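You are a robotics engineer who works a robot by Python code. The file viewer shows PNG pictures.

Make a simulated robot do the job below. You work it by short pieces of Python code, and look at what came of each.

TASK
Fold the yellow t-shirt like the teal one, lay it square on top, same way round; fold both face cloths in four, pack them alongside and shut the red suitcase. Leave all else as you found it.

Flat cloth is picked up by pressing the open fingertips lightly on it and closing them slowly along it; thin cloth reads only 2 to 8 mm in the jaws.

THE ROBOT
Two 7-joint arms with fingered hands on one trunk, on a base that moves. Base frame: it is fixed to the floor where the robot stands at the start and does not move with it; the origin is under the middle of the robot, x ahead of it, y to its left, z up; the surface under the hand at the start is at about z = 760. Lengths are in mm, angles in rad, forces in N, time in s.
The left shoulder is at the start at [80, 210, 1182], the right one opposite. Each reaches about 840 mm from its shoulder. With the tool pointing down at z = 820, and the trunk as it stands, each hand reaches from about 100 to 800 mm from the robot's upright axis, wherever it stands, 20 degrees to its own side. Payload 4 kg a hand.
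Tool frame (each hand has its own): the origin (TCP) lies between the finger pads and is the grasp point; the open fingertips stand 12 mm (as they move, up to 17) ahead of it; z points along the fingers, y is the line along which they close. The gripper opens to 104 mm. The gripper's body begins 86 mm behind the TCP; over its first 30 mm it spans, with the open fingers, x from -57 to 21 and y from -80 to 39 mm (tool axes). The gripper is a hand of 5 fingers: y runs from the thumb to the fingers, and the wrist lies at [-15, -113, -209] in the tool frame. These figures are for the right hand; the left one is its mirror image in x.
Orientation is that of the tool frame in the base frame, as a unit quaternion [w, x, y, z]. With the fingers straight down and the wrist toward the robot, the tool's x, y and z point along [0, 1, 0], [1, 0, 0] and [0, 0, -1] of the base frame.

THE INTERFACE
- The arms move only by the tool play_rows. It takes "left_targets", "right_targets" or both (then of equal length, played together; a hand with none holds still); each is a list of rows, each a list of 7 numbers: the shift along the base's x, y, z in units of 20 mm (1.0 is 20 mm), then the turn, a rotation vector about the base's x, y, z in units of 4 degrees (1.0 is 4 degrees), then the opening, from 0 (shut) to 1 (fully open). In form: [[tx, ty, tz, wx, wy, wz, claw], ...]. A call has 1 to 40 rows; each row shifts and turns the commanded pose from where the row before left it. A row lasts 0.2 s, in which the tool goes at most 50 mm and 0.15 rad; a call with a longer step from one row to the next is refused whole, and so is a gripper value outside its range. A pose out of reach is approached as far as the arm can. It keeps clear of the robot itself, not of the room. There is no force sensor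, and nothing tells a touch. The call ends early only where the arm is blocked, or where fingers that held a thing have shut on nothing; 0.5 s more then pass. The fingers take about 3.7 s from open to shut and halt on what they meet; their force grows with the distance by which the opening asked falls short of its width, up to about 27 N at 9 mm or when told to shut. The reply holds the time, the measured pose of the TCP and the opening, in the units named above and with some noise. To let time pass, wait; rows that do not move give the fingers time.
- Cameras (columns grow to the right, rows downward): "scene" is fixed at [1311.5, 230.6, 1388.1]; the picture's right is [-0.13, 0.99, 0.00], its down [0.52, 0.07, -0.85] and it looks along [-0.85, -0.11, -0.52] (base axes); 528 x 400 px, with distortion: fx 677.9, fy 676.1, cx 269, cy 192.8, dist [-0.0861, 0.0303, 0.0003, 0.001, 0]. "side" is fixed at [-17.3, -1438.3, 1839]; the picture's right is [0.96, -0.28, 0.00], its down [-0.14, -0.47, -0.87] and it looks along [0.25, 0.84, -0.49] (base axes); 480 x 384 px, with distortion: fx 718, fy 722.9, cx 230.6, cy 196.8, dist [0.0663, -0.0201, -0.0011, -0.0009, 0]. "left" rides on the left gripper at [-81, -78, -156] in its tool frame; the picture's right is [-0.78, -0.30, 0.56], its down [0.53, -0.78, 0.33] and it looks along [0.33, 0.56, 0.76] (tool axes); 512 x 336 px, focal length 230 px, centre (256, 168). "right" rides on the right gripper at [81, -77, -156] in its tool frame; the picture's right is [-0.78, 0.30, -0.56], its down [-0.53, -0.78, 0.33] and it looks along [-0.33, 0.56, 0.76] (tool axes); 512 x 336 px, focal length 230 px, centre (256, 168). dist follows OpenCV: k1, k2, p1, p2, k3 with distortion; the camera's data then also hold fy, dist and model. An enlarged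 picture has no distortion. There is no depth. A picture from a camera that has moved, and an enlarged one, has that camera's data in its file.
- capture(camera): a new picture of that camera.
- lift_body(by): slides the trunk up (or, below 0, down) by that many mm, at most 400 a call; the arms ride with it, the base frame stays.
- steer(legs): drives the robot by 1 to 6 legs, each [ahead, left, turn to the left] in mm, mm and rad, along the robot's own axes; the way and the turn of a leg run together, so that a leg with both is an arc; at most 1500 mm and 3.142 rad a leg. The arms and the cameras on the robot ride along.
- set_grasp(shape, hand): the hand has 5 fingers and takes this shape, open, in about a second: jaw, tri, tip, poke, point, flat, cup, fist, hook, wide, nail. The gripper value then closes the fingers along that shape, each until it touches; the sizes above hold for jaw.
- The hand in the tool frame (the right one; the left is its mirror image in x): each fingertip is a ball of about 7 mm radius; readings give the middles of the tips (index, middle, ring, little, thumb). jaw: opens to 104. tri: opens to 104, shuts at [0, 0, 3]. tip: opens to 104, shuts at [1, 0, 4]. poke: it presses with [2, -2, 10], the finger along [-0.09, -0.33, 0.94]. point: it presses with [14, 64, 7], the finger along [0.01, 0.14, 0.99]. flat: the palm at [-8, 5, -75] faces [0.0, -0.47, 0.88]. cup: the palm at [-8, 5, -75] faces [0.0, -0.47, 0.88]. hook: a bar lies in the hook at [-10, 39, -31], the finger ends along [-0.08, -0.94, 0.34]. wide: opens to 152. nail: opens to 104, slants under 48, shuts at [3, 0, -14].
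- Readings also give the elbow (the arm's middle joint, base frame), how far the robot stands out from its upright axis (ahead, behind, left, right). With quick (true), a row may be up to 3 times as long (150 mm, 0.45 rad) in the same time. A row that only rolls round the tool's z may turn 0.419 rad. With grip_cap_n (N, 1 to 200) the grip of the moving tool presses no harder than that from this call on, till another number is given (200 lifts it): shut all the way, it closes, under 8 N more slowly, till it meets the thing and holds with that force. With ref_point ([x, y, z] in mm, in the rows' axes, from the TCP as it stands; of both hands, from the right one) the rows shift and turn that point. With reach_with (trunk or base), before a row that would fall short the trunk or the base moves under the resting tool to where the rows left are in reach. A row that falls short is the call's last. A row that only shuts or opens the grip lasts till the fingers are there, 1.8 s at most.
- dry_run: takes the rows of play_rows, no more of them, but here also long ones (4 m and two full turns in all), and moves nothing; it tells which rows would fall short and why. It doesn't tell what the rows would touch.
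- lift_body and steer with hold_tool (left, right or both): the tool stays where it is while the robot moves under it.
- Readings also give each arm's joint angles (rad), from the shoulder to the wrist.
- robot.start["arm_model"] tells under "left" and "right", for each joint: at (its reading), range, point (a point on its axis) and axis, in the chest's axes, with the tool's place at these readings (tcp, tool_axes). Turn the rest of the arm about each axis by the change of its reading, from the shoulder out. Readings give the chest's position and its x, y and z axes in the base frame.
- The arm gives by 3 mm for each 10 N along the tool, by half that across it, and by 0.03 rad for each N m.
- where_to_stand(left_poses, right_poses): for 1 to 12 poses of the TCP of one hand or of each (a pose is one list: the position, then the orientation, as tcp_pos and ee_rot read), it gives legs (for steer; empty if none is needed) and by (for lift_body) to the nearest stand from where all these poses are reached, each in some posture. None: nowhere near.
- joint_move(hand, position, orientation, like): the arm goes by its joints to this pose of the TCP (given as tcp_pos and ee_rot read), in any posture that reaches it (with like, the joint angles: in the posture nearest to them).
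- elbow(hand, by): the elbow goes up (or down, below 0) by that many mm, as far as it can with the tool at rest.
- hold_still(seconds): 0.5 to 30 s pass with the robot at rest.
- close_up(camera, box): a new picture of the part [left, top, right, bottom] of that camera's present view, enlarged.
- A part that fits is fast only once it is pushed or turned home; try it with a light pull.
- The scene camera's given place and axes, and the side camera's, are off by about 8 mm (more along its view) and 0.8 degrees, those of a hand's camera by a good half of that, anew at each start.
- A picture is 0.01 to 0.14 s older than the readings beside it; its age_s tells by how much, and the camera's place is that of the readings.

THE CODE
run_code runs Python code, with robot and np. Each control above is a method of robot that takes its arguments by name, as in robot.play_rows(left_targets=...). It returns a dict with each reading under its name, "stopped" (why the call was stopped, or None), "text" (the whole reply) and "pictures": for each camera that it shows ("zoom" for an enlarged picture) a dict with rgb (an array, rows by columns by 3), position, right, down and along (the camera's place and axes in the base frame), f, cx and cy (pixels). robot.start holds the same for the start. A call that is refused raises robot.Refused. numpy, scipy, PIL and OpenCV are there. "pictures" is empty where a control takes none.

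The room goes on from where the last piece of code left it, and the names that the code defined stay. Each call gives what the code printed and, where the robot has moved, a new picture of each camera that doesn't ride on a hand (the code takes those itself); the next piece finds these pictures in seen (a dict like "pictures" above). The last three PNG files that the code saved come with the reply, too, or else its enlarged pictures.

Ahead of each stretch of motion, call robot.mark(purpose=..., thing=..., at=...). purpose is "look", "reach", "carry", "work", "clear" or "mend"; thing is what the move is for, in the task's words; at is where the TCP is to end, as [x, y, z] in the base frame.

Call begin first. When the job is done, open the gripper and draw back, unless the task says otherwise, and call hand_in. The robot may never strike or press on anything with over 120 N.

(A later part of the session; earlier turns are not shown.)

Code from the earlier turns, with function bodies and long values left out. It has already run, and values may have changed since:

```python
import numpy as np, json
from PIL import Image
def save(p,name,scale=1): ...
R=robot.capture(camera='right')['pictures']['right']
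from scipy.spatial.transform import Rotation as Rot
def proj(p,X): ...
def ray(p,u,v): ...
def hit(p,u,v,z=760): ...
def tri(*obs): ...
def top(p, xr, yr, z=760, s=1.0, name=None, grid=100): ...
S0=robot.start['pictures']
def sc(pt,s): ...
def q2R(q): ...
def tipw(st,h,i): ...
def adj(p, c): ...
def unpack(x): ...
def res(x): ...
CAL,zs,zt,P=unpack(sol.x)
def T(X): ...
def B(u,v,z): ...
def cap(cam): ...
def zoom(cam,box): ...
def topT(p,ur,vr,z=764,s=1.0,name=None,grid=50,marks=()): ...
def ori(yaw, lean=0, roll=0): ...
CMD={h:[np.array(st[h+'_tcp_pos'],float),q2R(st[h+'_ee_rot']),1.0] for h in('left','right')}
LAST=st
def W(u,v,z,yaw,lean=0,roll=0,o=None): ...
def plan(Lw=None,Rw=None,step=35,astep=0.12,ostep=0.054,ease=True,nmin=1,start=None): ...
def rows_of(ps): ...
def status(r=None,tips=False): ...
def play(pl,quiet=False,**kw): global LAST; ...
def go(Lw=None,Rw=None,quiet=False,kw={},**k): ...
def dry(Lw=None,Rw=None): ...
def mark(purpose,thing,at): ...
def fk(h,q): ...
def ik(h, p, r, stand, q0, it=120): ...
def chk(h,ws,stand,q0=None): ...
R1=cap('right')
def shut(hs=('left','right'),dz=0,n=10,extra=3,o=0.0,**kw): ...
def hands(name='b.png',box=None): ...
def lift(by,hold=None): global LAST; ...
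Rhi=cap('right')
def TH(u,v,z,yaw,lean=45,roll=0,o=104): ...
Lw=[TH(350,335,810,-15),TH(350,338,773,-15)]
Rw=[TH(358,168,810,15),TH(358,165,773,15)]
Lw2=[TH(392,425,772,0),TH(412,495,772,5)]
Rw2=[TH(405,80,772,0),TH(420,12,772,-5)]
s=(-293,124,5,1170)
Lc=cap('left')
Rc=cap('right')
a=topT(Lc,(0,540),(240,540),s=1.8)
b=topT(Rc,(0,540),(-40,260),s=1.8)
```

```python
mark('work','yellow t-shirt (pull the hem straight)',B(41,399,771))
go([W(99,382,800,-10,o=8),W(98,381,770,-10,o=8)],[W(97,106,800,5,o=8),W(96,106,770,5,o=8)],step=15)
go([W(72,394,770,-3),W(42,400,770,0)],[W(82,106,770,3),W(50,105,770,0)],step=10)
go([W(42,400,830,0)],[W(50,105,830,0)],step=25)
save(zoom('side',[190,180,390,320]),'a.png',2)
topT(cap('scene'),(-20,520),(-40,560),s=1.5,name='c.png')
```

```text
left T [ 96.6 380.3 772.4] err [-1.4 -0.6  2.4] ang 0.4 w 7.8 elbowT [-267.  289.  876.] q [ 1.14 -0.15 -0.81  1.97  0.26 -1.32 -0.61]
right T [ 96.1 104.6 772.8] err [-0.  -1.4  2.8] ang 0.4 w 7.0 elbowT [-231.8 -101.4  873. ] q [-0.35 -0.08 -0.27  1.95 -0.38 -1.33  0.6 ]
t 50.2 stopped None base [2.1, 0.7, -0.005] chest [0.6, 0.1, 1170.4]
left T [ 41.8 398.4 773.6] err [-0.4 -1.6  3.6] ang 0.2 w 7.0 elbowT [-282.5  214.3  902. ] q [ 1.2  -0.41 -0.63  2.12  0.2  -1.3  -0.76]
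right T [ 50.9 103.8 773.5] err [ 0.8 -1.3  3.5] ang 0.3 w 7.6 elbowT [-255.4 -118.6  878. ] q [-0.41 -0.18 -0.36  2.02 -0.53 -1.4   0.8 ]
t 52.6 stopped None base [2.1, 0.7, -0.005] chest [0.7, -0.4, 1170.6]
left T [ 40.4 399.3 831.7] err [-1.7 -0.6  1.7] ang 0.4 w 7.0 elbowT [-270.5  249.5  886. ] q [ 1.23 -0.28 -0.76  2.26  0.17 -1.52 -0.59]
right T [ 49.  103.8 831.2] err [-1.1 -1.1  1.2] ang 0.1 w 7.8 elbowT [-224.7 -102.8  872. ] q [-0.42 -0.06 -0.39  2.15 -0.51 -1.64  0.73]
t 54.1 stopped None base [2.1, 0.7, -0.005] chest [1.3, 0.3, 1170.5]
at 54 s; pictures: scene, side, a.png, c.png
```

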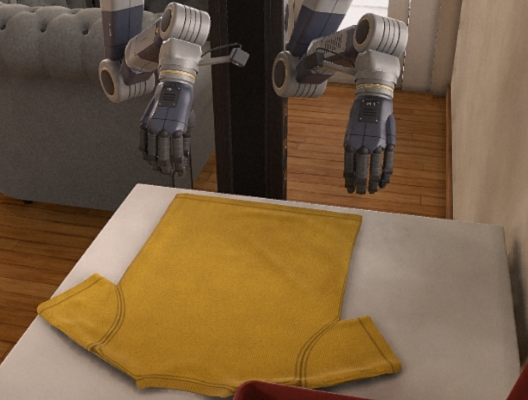

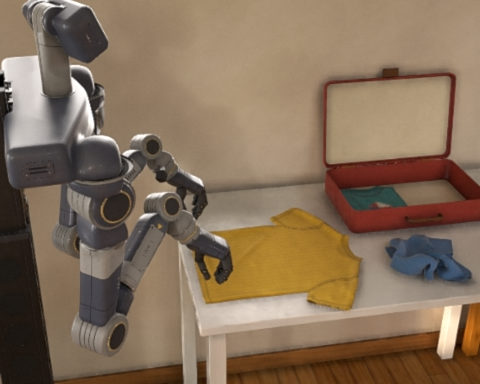

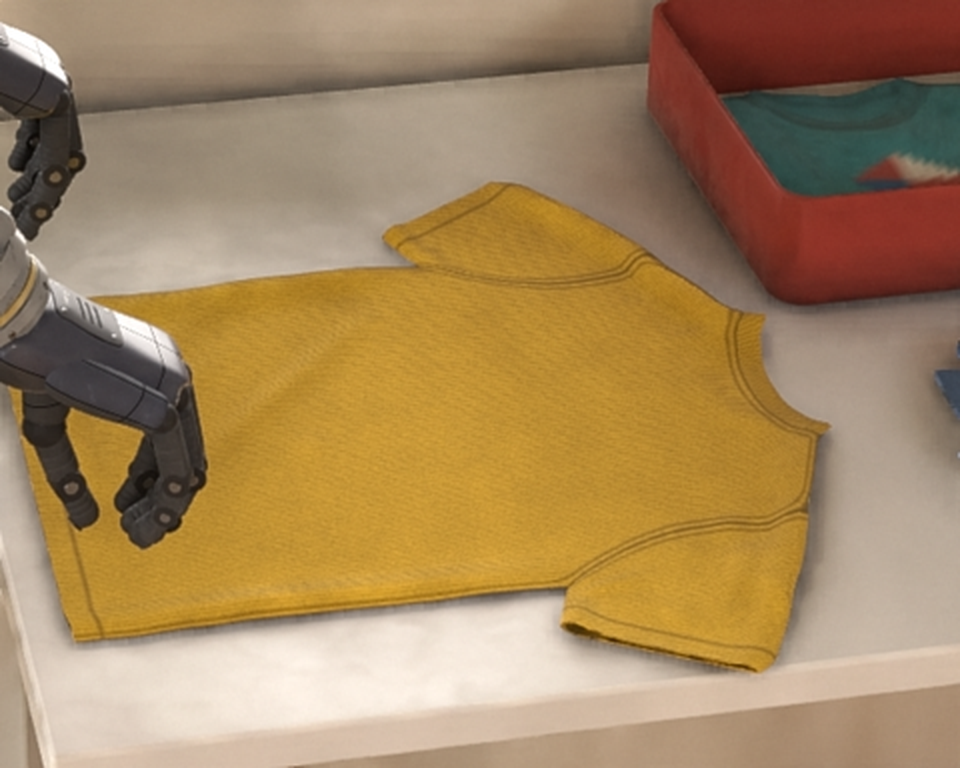

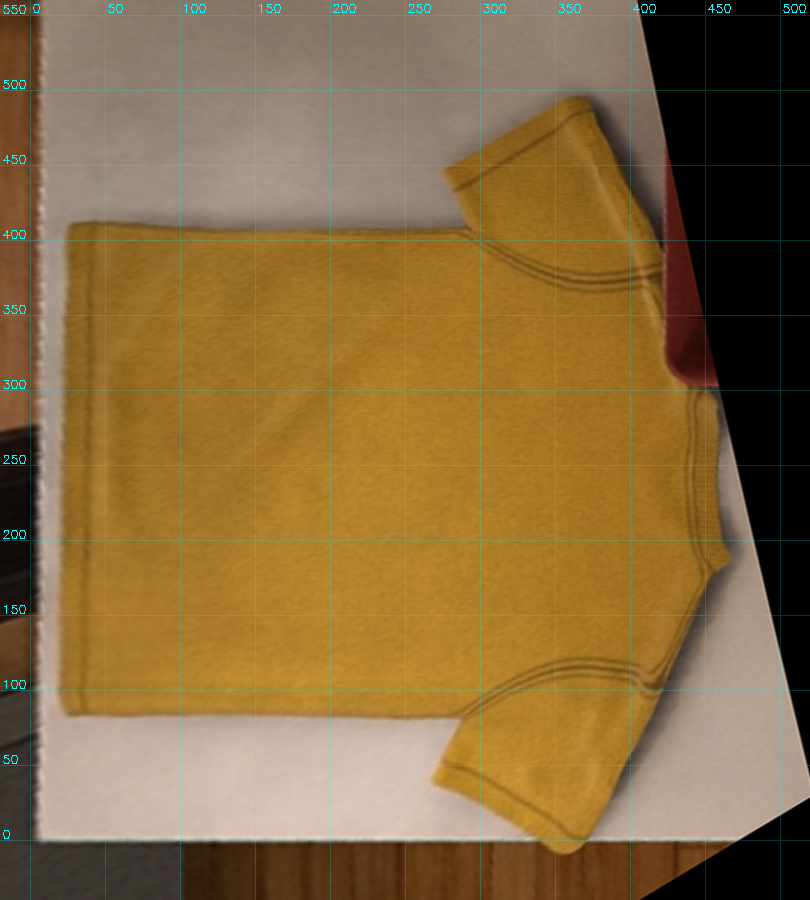

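```python
sn=cap('scene')
for uv in[(0,192),(25,203),(110,211),(190,198),(214,160)]: print(uv,T(hit(sn,*uv,0)),T(hit(sn,*uv,50)))
ims=[topT(p,(-1200,2400),(-1800,800),z=0,s=0.2,grid=400) for p in(adj(S0['scene'],CAL['scene']),adj(R,CAL['right']),Rhi,R1)]
Image.fromarray(np.vstack([np.hstack(ims[:2]),np.hstack(ims[2:])])).save('a.png')
Image.fromarray(np.vstack([cap('right')['rgb'],Rhi['rgb']])).resize((768,1008)).save('b.png')
print(LAST['stands out'])
```

```text
(0, 192) [-1015.4 -1087.9     0. ] [ -943.2 -1032.     50. ]
(25, 203) [-961.6 -944.     0. ] [-891.4 -893.2   50. ]
(110, 211) [-979.5 -592.     0. ] [-908.6 -553.9   50. ]
(190, 198) [-1133.8  -323.      0. ] [-1057.4  -294.6    50. ]
(214, 160) [-1452.   -319.5     0. ] [-1364.1  -291.2    50. ]
[410.0, 270.0, 320.0, 310.0]
at 54 s; pictures: a.png, b.png
```

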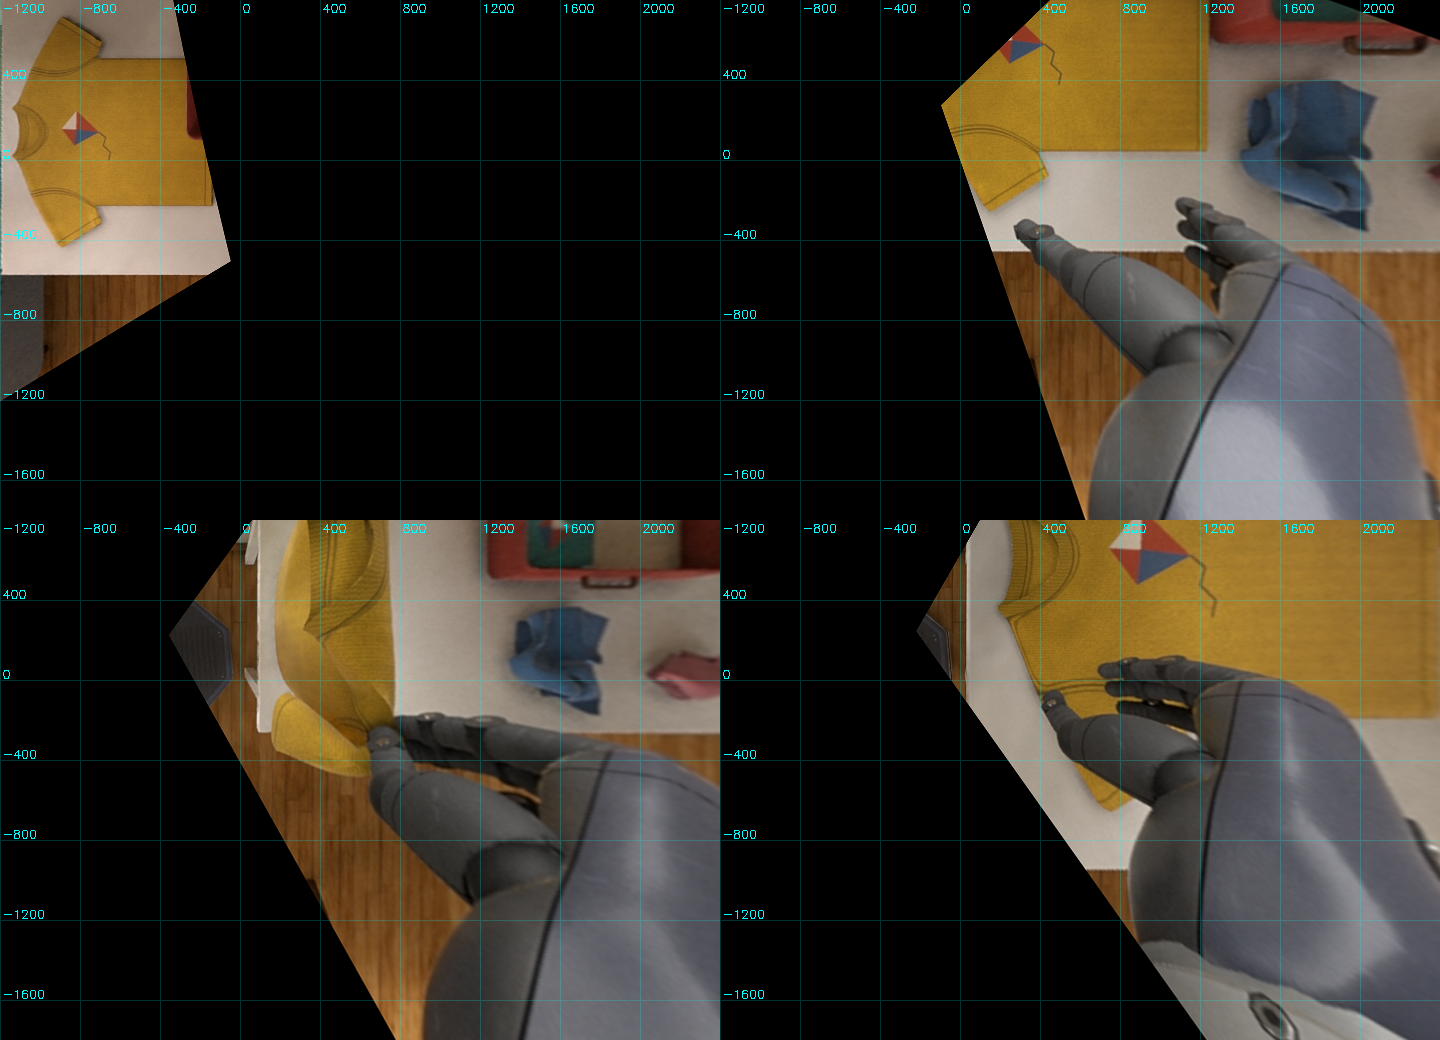

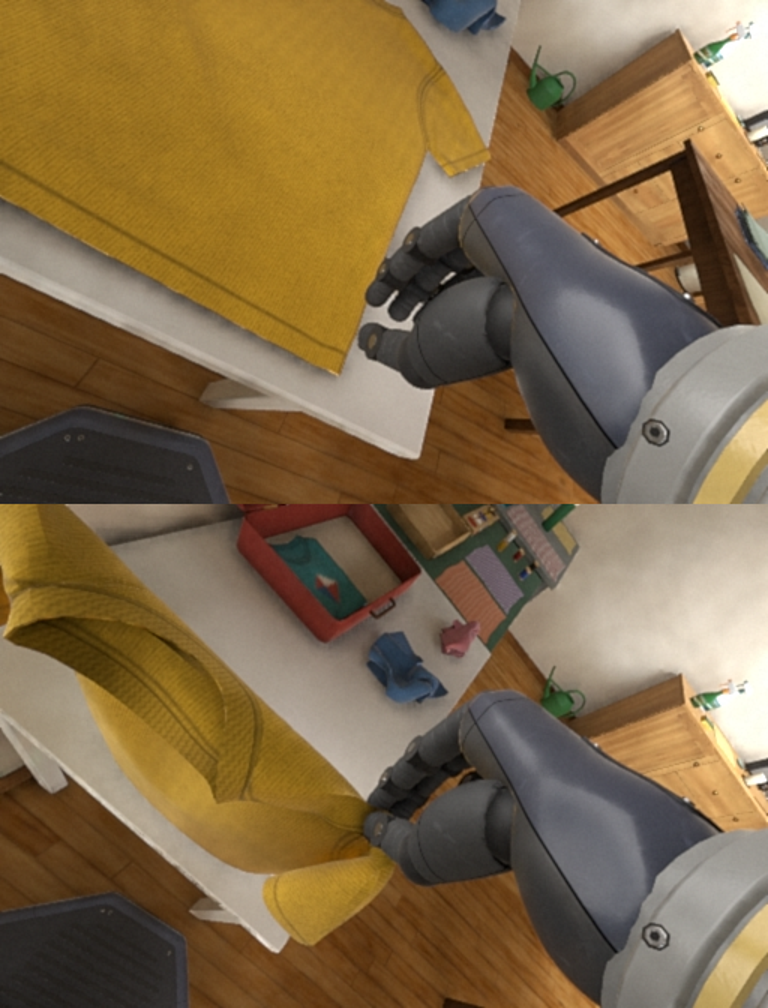

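```python
qL=[0.6,0.5,-0.5,1.5,0.4,-1.3,0];qR=[-0.4,0.5,-0.1,1.5,-0.2,-1.3,0.3]
for s in[(215,-270,90,1170),(215,-270,90,1280)]:
    print(s)
    chk('left',[W(46,392,771,90),W(46,300,790,90,45),W(46,100,771,90),W(46,190,790,90,-30),W(435,184,775,10),W(55,184,790,10)],s,qL)
    chk('right',[W(335,450,771,110),W(335,240,790,75,45),W(330,40,771,75),W(330,260,795,105,-30),W(435,308,775,170),W(55,308,790,170)],s,qR)
```

```text
(215, -270, 90, 1170)
  left [ 46. 392. 771.] err 0 0 lim 0.51 q [ 0.24  0.75 -0.59  0.99  0.22 -1.02  0.29] elbow [-50.  -8. 940.]
  left [ 46. 300. 790.] err 0 0 lim 0.49 q [ 0.92 -0.09 -0.93  1.51 -0.68 -0.03  0.61] elbow [  27. -228.  873.]
  left [ 46. 100. 771.] err 0 0 lim 0.64 q [ 0.23 -0.31 -0.29  2.11 -0.11 -1.16  0.03] elbow [  26. -300.  891.]
  left [ 46. 190. 790.] err 0 0 lim 0.90 q [ 0.39  0.55 -0.66  1.49  0.31 -1.8   0.3 ] elbow [-61. -63. 907.]
  left [435. 184. 775.] err 0 0 lim 0.49 q [-0.34  0.87 -0.85  0.91  0.91 -0.99 -0.51] elbow [ 66.  21. 967.]
  left [ 55. 184. 790.] err 0 0 lim 0.70 q [ 0.96  0.71 -1.25  1.49  1.25 -1.41 -1.09] elbow [-162.  -97.  940.]
  right [335. 450. 771.] err 0 0 lim 0.66 q [-0.07  1.    0.    0.47  0.22 -0.85 -0.37] elbow [409.  49. 991.]
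  right [335. 240. 790.] err 0 0 lim 0.53 q [-0.45 -0.11 -0.11  1.56 -1.5  -0.82  1.61] elbow [ 451. -238.  874.]
  right [330.  40. 771.] err 0 0 lim 0.67 q [-0.32 -0.4  -0.32  2.15 -0.6  -1.34  0.85] elbow [ 473. -316.  900.]
  right [330. 260. 795.] err 0 0 lim 0.86 q [-0.12  0.73 -0.1   1.11  0.07 -1.72 -0.05] elbow [405.  -7. 934.]
  right [435. 308. 775.] err 0 0 lim 0.77 q [ 0.4   0.87 -0.39  0.75  0.94 -1.55 -1.53] elbow [516.   5. 962.]
  right [ 55. 308. 790.] err 0 0 lim 0.75 q [-0.4   1.11 -0.45  0.35  0.95 -1.04 -1.03] elbow [ 333.   52. 1021.]
(215, -270, 90, 1280)
  left [ 46. 392. 771.] err 0 0 lim 0.54 q [ 0.15  0.73 -0.59  0.62  0.21 -0.66  0.31] elbow [ -33.   -8. 1046.]
  left [ 46. 300. 790.] err 0 0 lim 0.28 q [-0.41  0.04  0.33  1.05  0.23  0.35 -0.21] elbow [   8. -202.  980.]
  left [ 46. 100. 771.] err 0 0 lim 0.59 q [ 0.87 -0.48 -0.6   1.76 -0.03 -0.75 -0.39] elbow [ 115. -299. 1022.]
  left [ 46. 190. 790.] err 0 0 lim 0.69 q [ 0.65  0.62 -1.22  1.24  0.52 -1.39  0.46] elbow [-111.  -69. 1032.]
  left [435. 184. 775.] err 0 0 lim 0.62 q [-0.43  0.89 -1.13  0.52  1.34 -0.64 -0.76] elbow [  85.   23. 1086.]
  left [ 55. 184. 790.] err 0 0 lim 0.57 q [ 0.95  0.66 -1.42  1.21  1.3  -1.14 -1.32] elbow [-153. -103. 1042.]
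  right [335. 450. 771.] err 71 8 lim 0.98 q [-0.06  1.1   0.08  0.06  0.29 -0.44 -0.57] elbow [ 408.   66. 1128.]
  right [335. 240. 790.] err 0 0 lim 0.70 q [-0.87 -0.02  0.28  1.1  -1.81 -0.87  2.09] elbow [ 442. -213.  980.]
  right [330.  40. 771.] err 0 0 lim 0.56 q [-0.86 -0.41  0.07  1.8  -0.59 -1.13  1.25] elbow [ 529. -282. 1012.]
  right [330. 260. 795.] err 0 0 lim 0.68 q [-0.42  0.71  0.55  0.84 -0.32 -1.36 -0.25] elbow [ 342.  -30. 1041.]
  right [435. 308. 775.] err 0 0 lim 0.83 q [ 0.17  0.93  0.53  0.25  0.21 -1.32 -1.93] elbow [ 455.   37. 1088.]
  right [ 55. 308. 790.] err 169 20 lim 0.98 q [-0.4   1.23  0.5   0.06  0.21 -0.68 -1.38] elbow [ 309.   59. 1164.]
at 54 s; pictures: none, as the robot has not moved
```

```python
def stand_now():
    x,y,a=LAST['robot x, y, heading'];t=T([x,y,0]);return np.array([t[0],t[1],np.degrees(a)+5])
def leg(a,b):
    th=np.radians(b[2]-a[2]);c,s=np.cos(np.radians(a[2])),np.sin(np.radians(a[2]))
    d=np.array([[c,s],[-s,c]])@(np.array(b[:2])-np.array(a[:2]))
    if abs(th)>1e-4:
        M=np.array([[np.sin(th),-(1-np.cos(th))],[1-np.cos(th),np.sin(th)]])/th; d=np.linalg.solve(M,d)
    return [float(d[0]),float(d[1]),float(th)]
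def drive(pts,hold=None):
    global LAST
    x0,y0,a0=LAST['robot x, y, heading'];s=[stand_now()]+list(pts)
    legs=[leg(a,b) for a,b in zip(s[:-1],s[1:])];print(np.round(legs,2))
    r=robot.steer(legs=legs,**({'hold_tool':hold} if hold else {}));LAST=r
    x1,y1,a1=r['robot x, y, heading'];Rz=Rot.from_euler('z',a1-a0)
    for h in CMD:
        if hold not in(h,'both'):
            CMD[h][0]=Rz.apply(CMD[h][0]-np.array([x0,y0,0]))+np.array([x1,y1,0]);CMD[h][1]=Rz*CMD[h][1]
    print('stand',stand_now().round(1));status(r);return r
mark('reach','yellow t-shirt (from the long side)',B(250,70,830))
r=drive([(-240,-255,45),(215,-275,90)])
print(r['text'][:300])
```

```text
[[-113.83 -373.46    0.7 ]
 [ 159.72 -439.22    0.79]]
stand [ 219.  -285.7   88.3]
left T [-17.   80.7 830.9] err [1.5 2.9 0.9] ang 0.5 w 7.0 elbowT [  97.1 -246.3  886. ] q [ 1.23 -0.28 -0.76  2.26  0.17 -1.52 -0.6 ]
right T [277.3  54.4 831. ] err [1.6 1.6 1. ] ang 0.4 w 7.8 elbowT [ 452.  -241.4  872. ] q [-0.42 -0.06 -0.39  2.15 -0.51 -1.64  0.73]
t 59.1 stopped None base [476.0, -451.8, 1.454] chest [474.5, -449.2, 1170.5]
time: 59.1
left_tcp_pos: [272.9, -66.3, 830.9]
left_ee_rot: [0.0, 0.103, 0.995, -0.003]
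left_gripper_width: 7.0
left_shape: jaw
left_fingertips: [[-5.8, 10.2, 3.9], [11.7, 10.8, 3.8], [27.2, 11.4, 1.4], [43.5, 14.5, -12.4], [0.4, -11.7, 3.0]]
left_joint angles: [1.229, -0.281, -0.756, 2.264, 0.169,
at 59 s; pictures: scene, side
```

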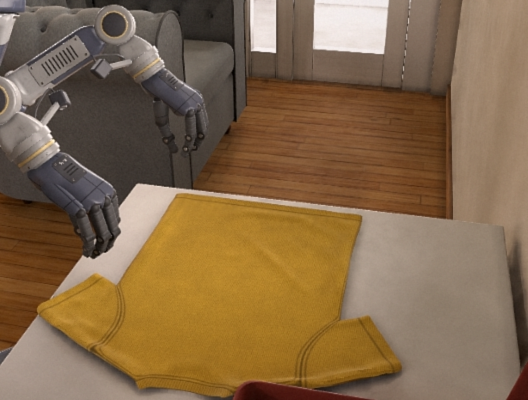

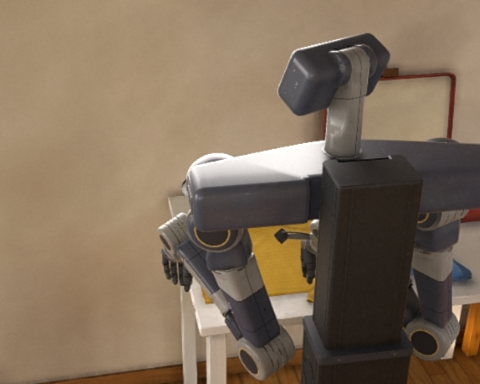

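```python
for h in CMD: CMD[h][0]=CMD[h][0]+np.array([1.5,2.0,0])
def three(ur,vr,z=764,s=1.2,name='a.png',marks=(),cams=('scene','left','right'),horiz=True):
    global PS
    PS={c:cap(c) for c in cams}
    ims=[topT(PS[c],ur,vr,z=z,s=s,marks=marks) for c in cams]
    Image.fromarray((np.hstack if horiz else np.vstack)(ims)).save(name)
three((-20,520),(-40,560),s=0.9)
r=dry([W(46,389,800,90),W(46,389,771,90)],[W(335,452,800,110),W(335,452,771,110)])
```

```text
every row is in reach
left fingertips at the last pose, as now bent (base frame): [[371.0, 247.0, 768.0], [354.0, 249.0, 768.0], [338.0, 250.0, 771.0], [322.0, 255.0, 784.0], [362.0, 225.0, 769.0]]
right fingertips at the last pose, as now bent (base frame): [[648.0, 282.0, 768.0], [665.0, 286.0, 768.0], [680.0, 291.0, 771.0], [695.0, 297.0, 783.0], [660.0, 261.0, 769.0]]
at 59 s; pictures: scene, side, a.png
```

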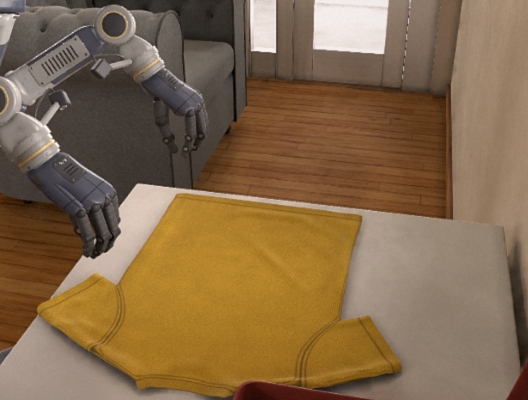

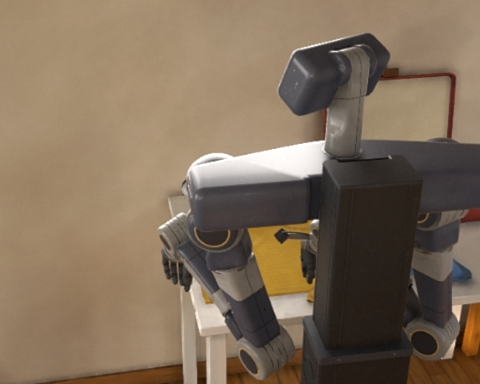

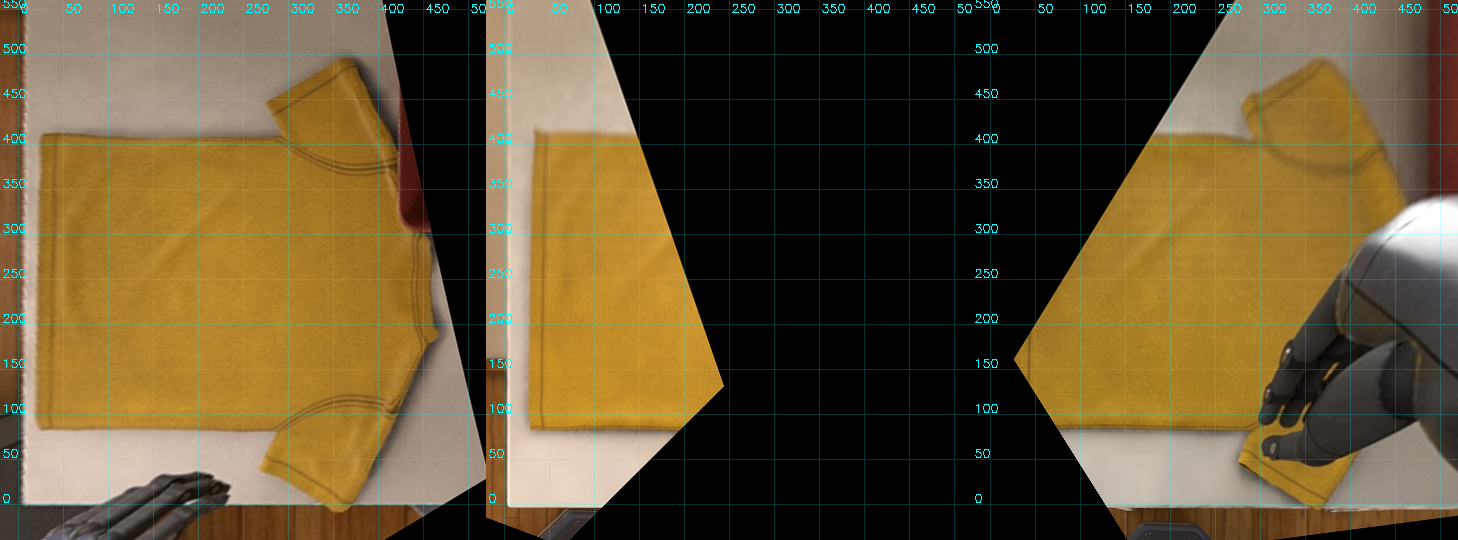

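```python
mark('reach','yellow t-shirt (far hem corner and sleeve)',B(52,386,771))
go([W(35,300,840,90,o=32),W(53,386,795,90,o=32)],[W(320,350,845,105,o=36),W(331,447,795,112,o=36)],step=40)
PS={c:cap(c) for c in('left','right')}
a=topT(PS['left'],(0,200),(300,500),s=2.5,marks=[(53,386)]);b=topT(PS['right'],(230,430),(340,540),s=2.5,marks=[(331,447)])
Image.fromarray(np.hstack([a,b])).save('a.png');status(tips=True)
```

```text
left T [ 53.9 387.6 795.8] err [1.1 1.5 0.8] ang 0.5 w 30.0 elbowT [-77.9  -1.7 961. ] q [ 0.39  0.84 -0.86  1.06  0.36 -1.07  0.41]
right T [332.1 447.1 795.1] err [ 1.1 -0.   0.1] ang 0.5 w 34.6 elbowT [ 417.9   44.7 1014. ] q [-0.09  1.09 -0.09  0.4   0.3  -0.87 -0.37]
t 62.6 stopped None base [476.3, -451.8, 1.454] chest [476.3, -445.9, 1171.1]
left T [ 53.9 387.6 795.8] err [1.1 1.5 0.8] ang 0.5 w 30.0 elbowT [-77.9  -1.7 961. ] q [ 0.39  0.84 -0.86  1.06  0.36 -1.07  0.41]
   tips [[-6.2, 22.4, 3.7], [11.6, 23.0, 3.8], [28.3, 24.2, 1.2], [42.4, 25.6, -11.7], [1.3, -23.8, 3.2]] z [785.0, 784.9, 787.4, 800.3, 785.7]
right T [332.1 447.1 795.1] err [ 1.1 -0.   0.1] ang 0.5 w 34.6 elbowT [ 417.9   44.7 1014. ] q [-0.09  1.09 -0.09  0.4   0.3  -0.87 -0.37]
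   tips [[6.4, 24.9, 3.9], [-11.7, 25.1, 3.7], [-27.0, 26.0, 0.1], [-43.1, 27.0, -11.6], [0.0, -26.4, 2.7]] z [784.1, 784.3, 787.8, 799.5, 785.5]
t 62.6 stopped None base [476.3, -451.8, 1.454] chest [476.3, -445.9, 1171.1]
at 63 s; pictures: scene, side, a.png
```

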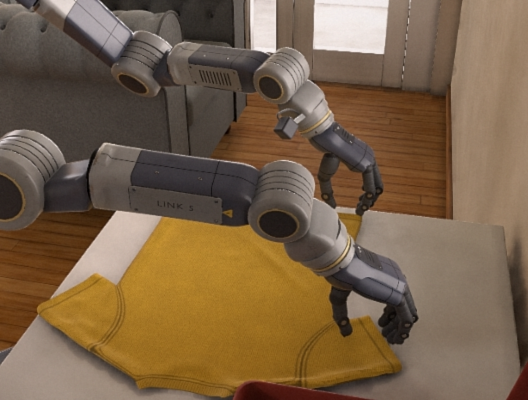

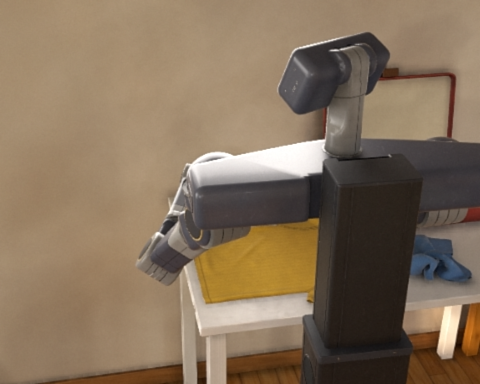

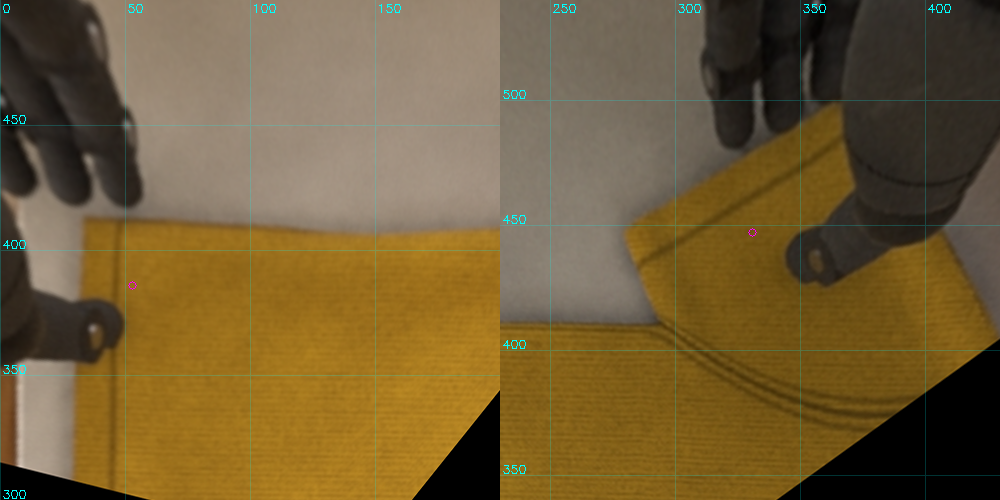

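```python
def pinch(hs,keep='thumb',n=9,extra=3,frac=1.0,dz=0,o=0.0,**kw):
    pl={}
    for h in hs:
        p,r,o0=CMD[h];k=keep[h] if isinstance(keep,dict) else keep
        d=r.apply([0,1,0])*{'thumb':-1,'fingers':1,None:0}[k]*frac*max(0,o0*104-6)/2
        pl[h]=[(p,r,o0)]+[(p+d*min(1,(i+1)/n)+np.array([0,0,dz*min(1,(i+1)/n)]),r,o0+(o-o0)*min(1,(i+1)/n)) for i in range(n+extra)]
    return play(pl,quiet=True,**kw)
go([W(53,384,769.5,90)],[W(330,447,769.5,112)],step=12)
pinch(('left','right'));status(tips=True);hands()
```

```text
left T [ 53.9 385.8 773.2] err [1.1 1.7 3.7] ang 0.4 w 31.0 elbowT [-74.4  -7.4 955. ] q [ 0.38  0.81 -0.86  1.02  0.34 -1.    0.41]
right T [330.8 447.7 773.4] err [0.8 0.6 3.9] ang 0.5 w 35.8 elbowT [ 415.6   48.5 1019. ] q [-0.1   1.11 -0.08  0.28  0.32 -0.77 -0.41]
t 64.1 stopped None base [476.3, -451.8, 1.454] chest [476.3, -447.6, 1171.3]
left T [ 55.2 373.  773. ] err [2.4 1.8 3.5] ang 0.5 w 4.0 elbowT [-76.5 -17.6 947. ] q [ 0.41  0.77 -0.87  1.09  0.32 -1.03  0.42]
   tips [[-5.9, 10.3, 4.6], [11.0, 8.2, 2.9], [28.0, 5.0, -0.7], [44.2, 6.0, -11.8], [-0.2, -1.4, 0.0]] z [761.5, 763.1, 766.5, 777.6, 766.0]
right T [336.4 432.6 772.9] err [ 0.7 -0.6  3.4] ang 0.5 w 6.0 elbowT [421.1  31.  993. ] q [-0.08  1.   -0.09  0.47  0.31 -0.86 -0.38]
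   tips [[2.4, 13.3, 4.1], [-11.3, 9.7, 2.1], [-26.8, 5.6, 0.7], [-42.9, 6.3, -12.9], [-0.4, 1.0, -0.8]] z [761.8, 763.8, 765.1, 778.7, 766.7]
t 67.0 stopped None base [476.3, -451.8, 1.454] chest [476.3, -447.9, 1171.2]
at 67 s; pictures: scene, side, b.png
```

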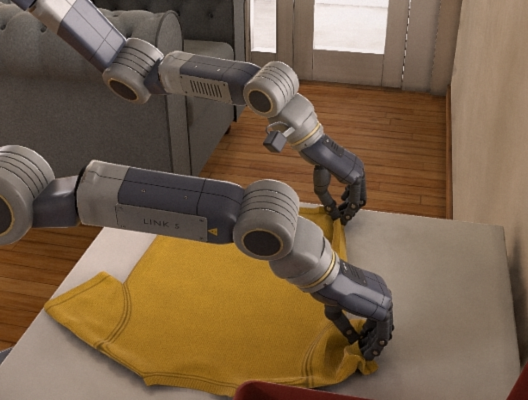

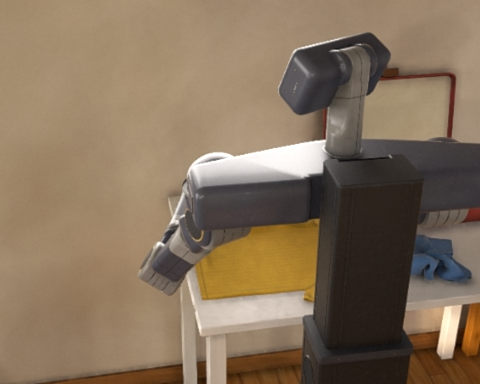

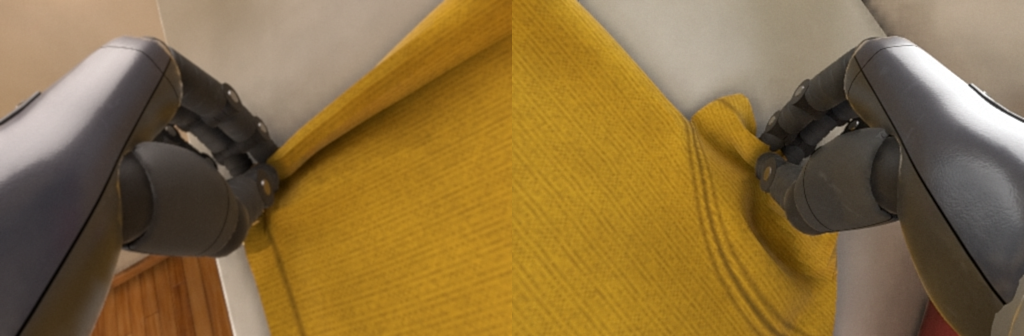

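```python
three((-20,520),(-40,560),s=0.9)
save(zoom('scene',[270,170,420,400]),'b.png',2)
```

```text
at 67 s; pictures: a.png, b.png
```

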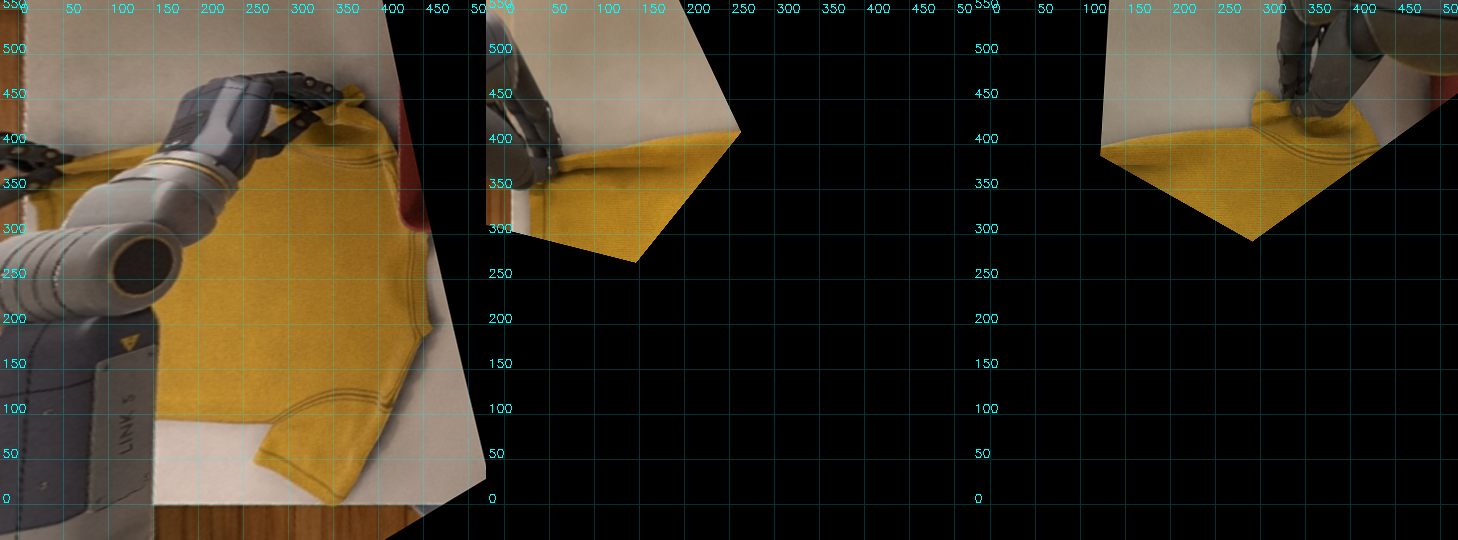

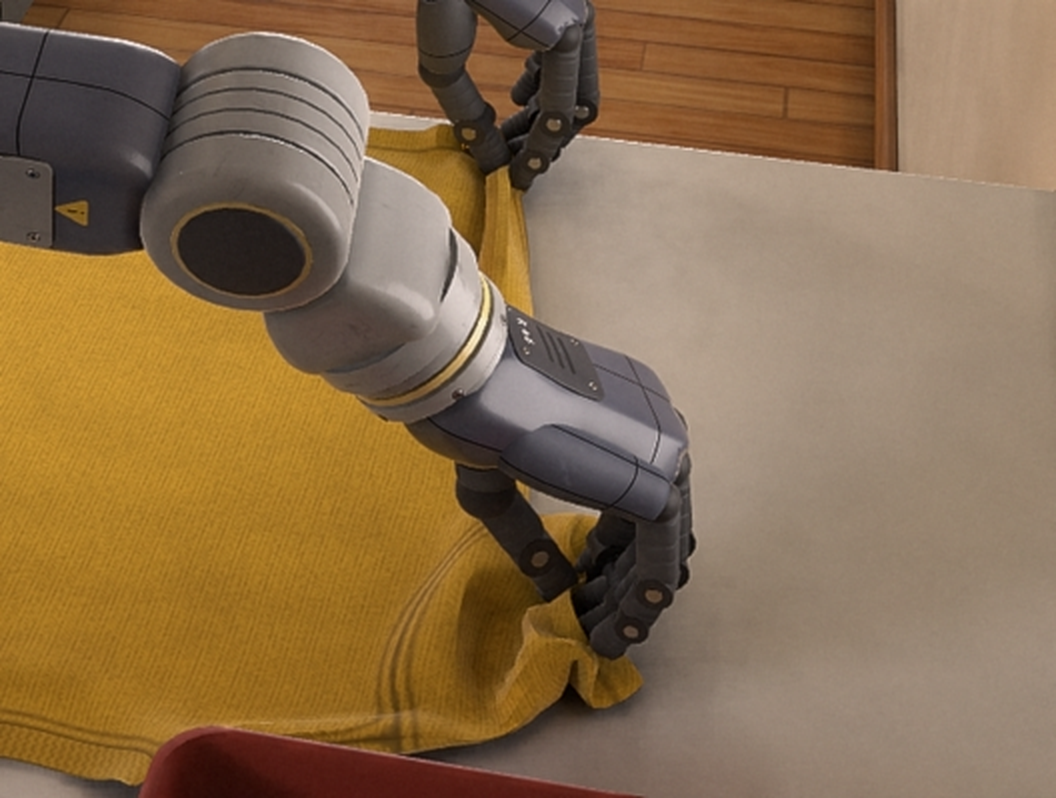

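```python
mark('work','yellow t-shirt (fold the far side in)',B(330,248,792))
go([W(52,370,795,90,5),W(50,348,812,90,20),W(49,322,804,90,35),W(49,304,789,90,45)],
   [W(335,422,820,108,5),W(332,355,866,95,20),W(331,288,840,83,35),W(331,248,792,76,45)],step=18)
three((-20,520),(-40,560),s=0.9)
save(zoom('scene',[170,150,420,400]),'b.png',2);hands('c.png')
```

```text
left T [ 50.9 306.2 789.5] err [2.1 2.1 0.5] ang 0.5 w 2.6 elbowT [  15.7 -222.3  871. ] q [ 0.84 -0.03 -0.87  1.48 -1.04 -0.08  1.03]
right T [332.7 248.3 792.6] err [1.7 0.1 0.6] ang 0.4 w 2.8 elbowT [ 445.5 -235.9  872. ] q [-0.4  -0.03 -0.17  1.5  -1.48 -0.78  1.58]
t 71.7 stopped None base [476.3, -451.8, 1.454] chest [476.3, -448.2, 1170.7]
at 72 s; pictures: scene, side, a.png, b.png, c.png
```

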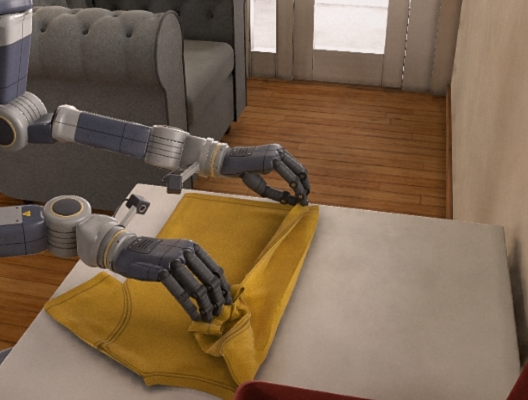

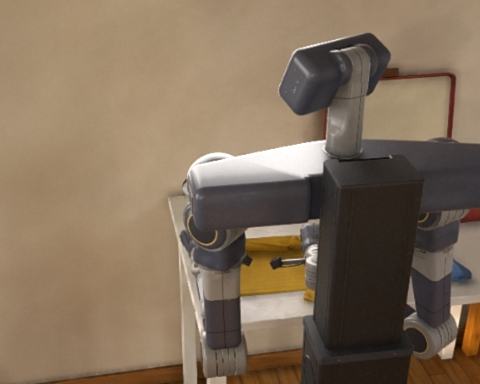

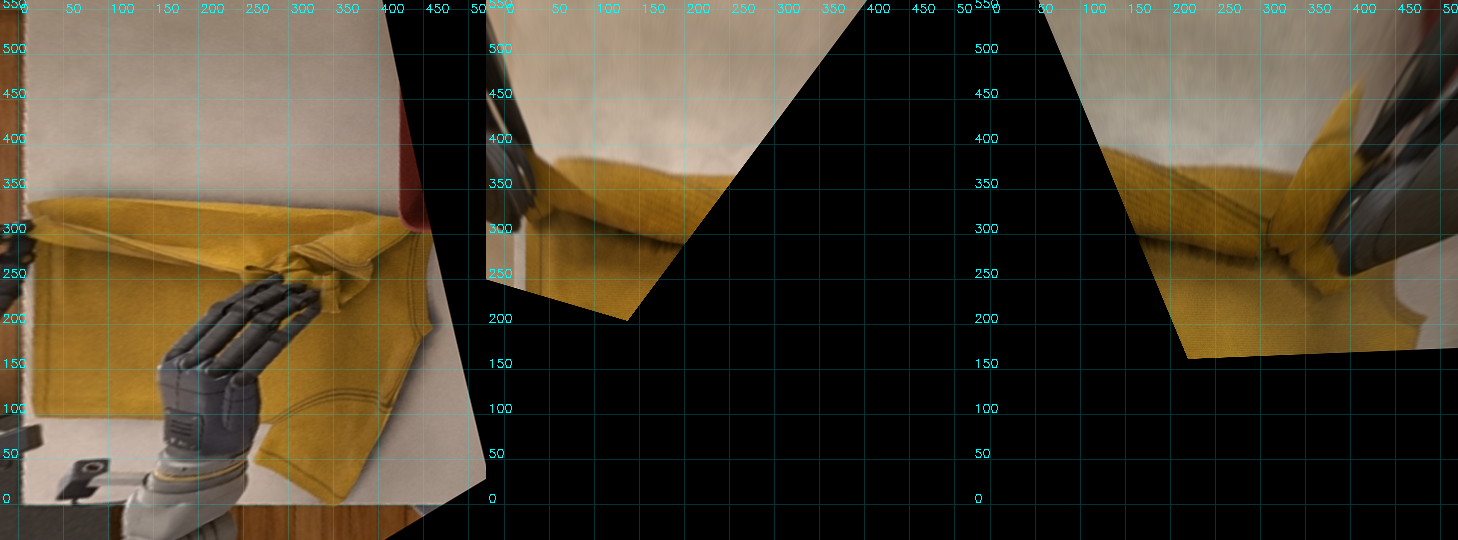

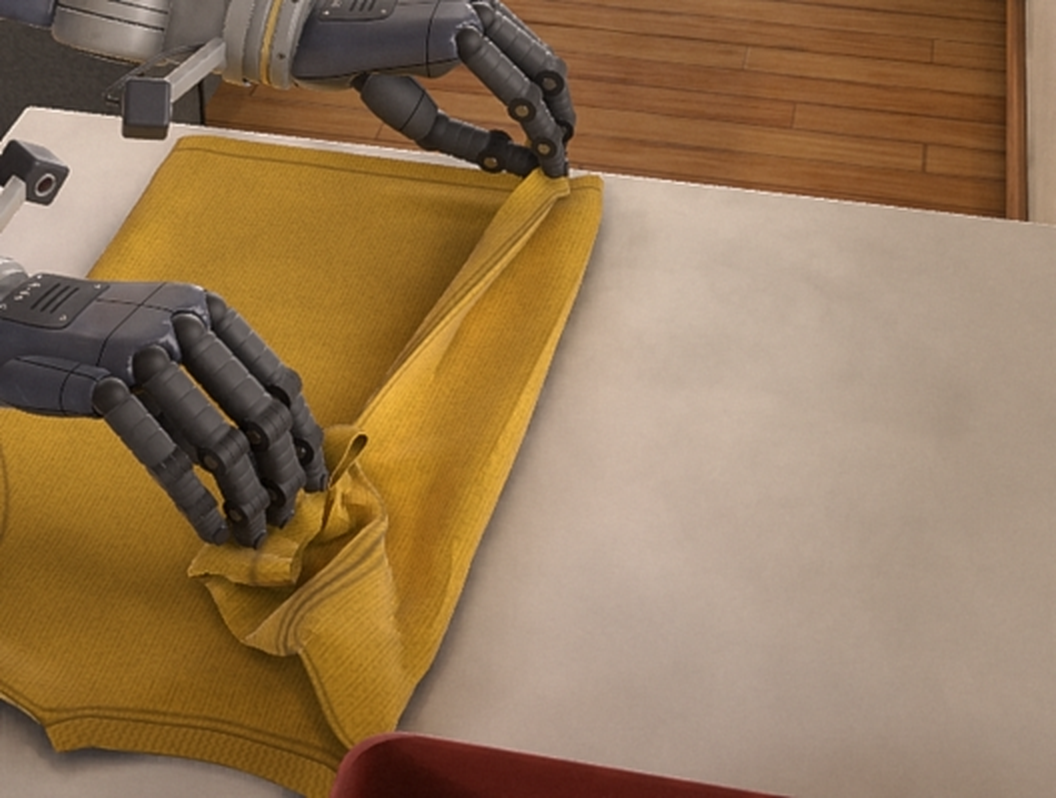

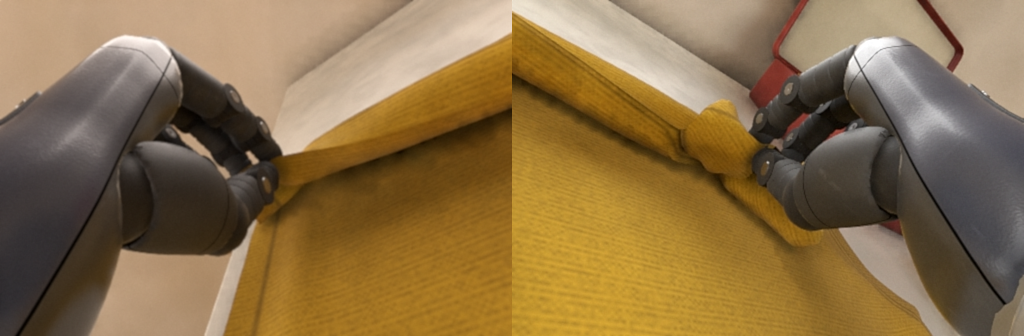

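```python
go([W(48,312,794,90,45),W(47,321,789,90,45)],[W(334,265,806,76,45),W(337,284,794,76,45)],step=10)
sn=zoom('scene',[100,150,420,400]);topT(sn,(-20,520),(-40,460),s=1.6,z=768,name='a.png')
save(zoom('scene',[170,150,420,400]),'b.png',2)
```

```text
left T [ 48.9 323.2 789.7] err [2.1 2.1 0.7] ang 0.5 w 2.6 elbowT [  -1.9 -204.8  871. ] q [ 0.75  0.06 -0.84  1.43 -1.17 -0.12  1.22]
right T [338.7 284.1 794.3] err [ 1.7 -0.   0.3] ang 0.4 w 2.8 elbowT [ 434.2 -209.8  870. ] q [-0.37  0.06 -0.14  1.41 -1.46 -0.72  1.56]
t 73.8 stopped None base [476.3, -451.8, 1.454] chest [476.3, -447.9, 1170.7]
at 76 s; pictures: scene, side, a.png, b.png
```

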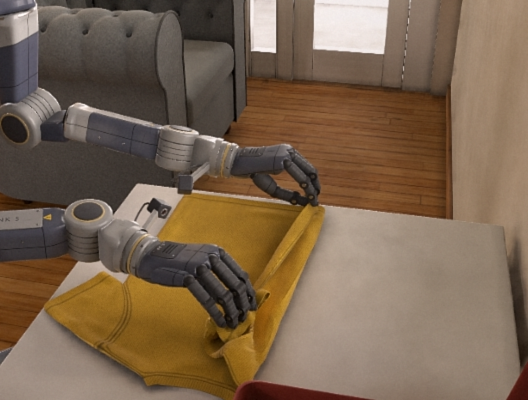

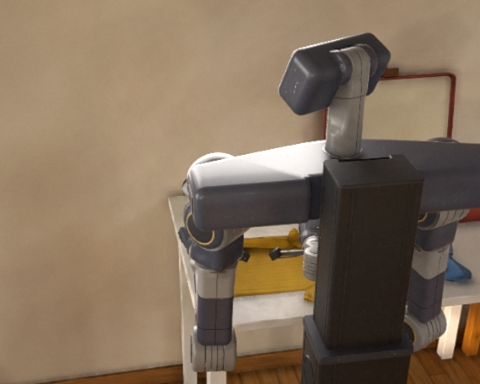

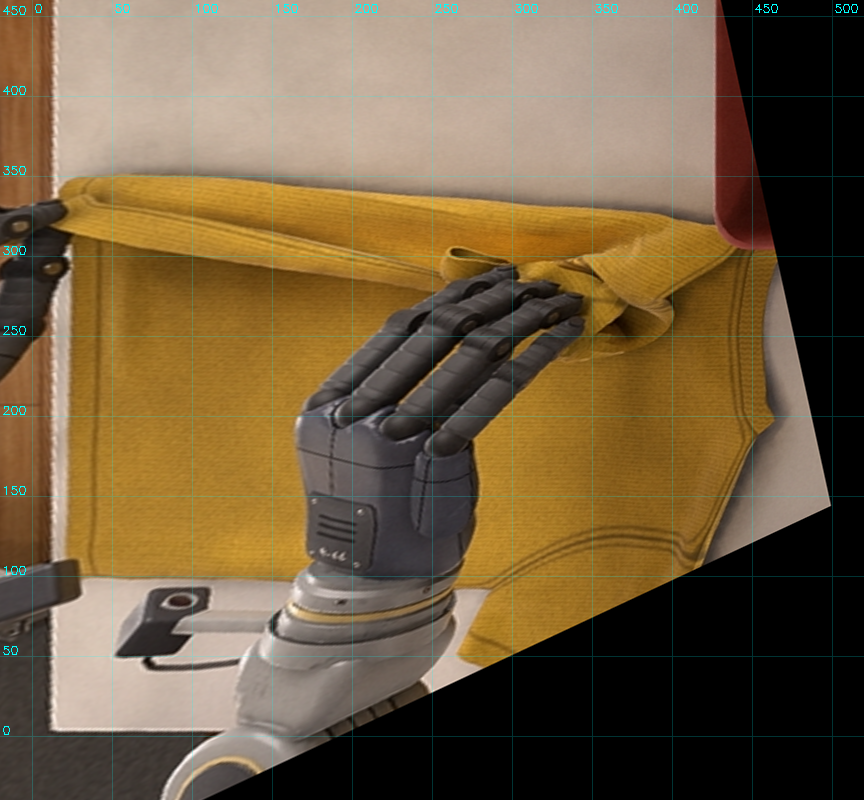

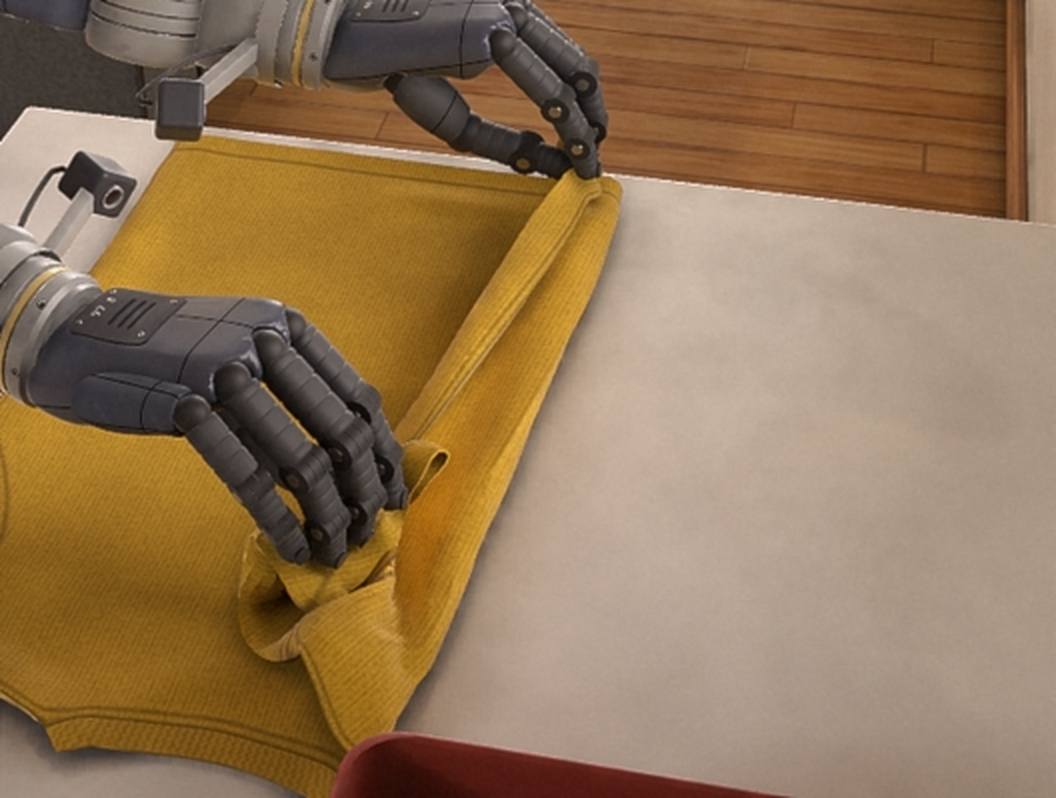

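```python
mark('work','yellow t-shirt (fold the far side in)',B(332,270,795))
go(None,[W(336,335,840,85,35),W(334,415,835,100,20)],step=18)
sn=zoom('scene',[100,150,420,400]);topT(sn,(-20,520),(-40,460),s=1.6,z=768,name='a.png')
save(zoom('scene',[170,150,420,400]),'b.png',2)
```

```text
left T [ 48.7 323.1 789.8] err [1.8 2.  0.8] ang 0.5 w 2.4 elbowT [-8.000e-01 -2.057e+02  8.710e+02] q [ 0.76  0.05 -0.84  1.43 -1.17 -0.12  1.22]
right T [335.2 415.2 835. ] err [1.2 0.1 0. ] ang 0.6 w 2.8 elbowT [432.9 -46.3 919. ] q [-0.04  0.64 -0.18  1.12  0.1  -0.76  0.01]
t 78.8 stopped None base [476.3, -451.8, 1.454] chest [476.5, -447.2, 1170.7]
at 81 s; pictures: scene, side, a.png, b.png
```

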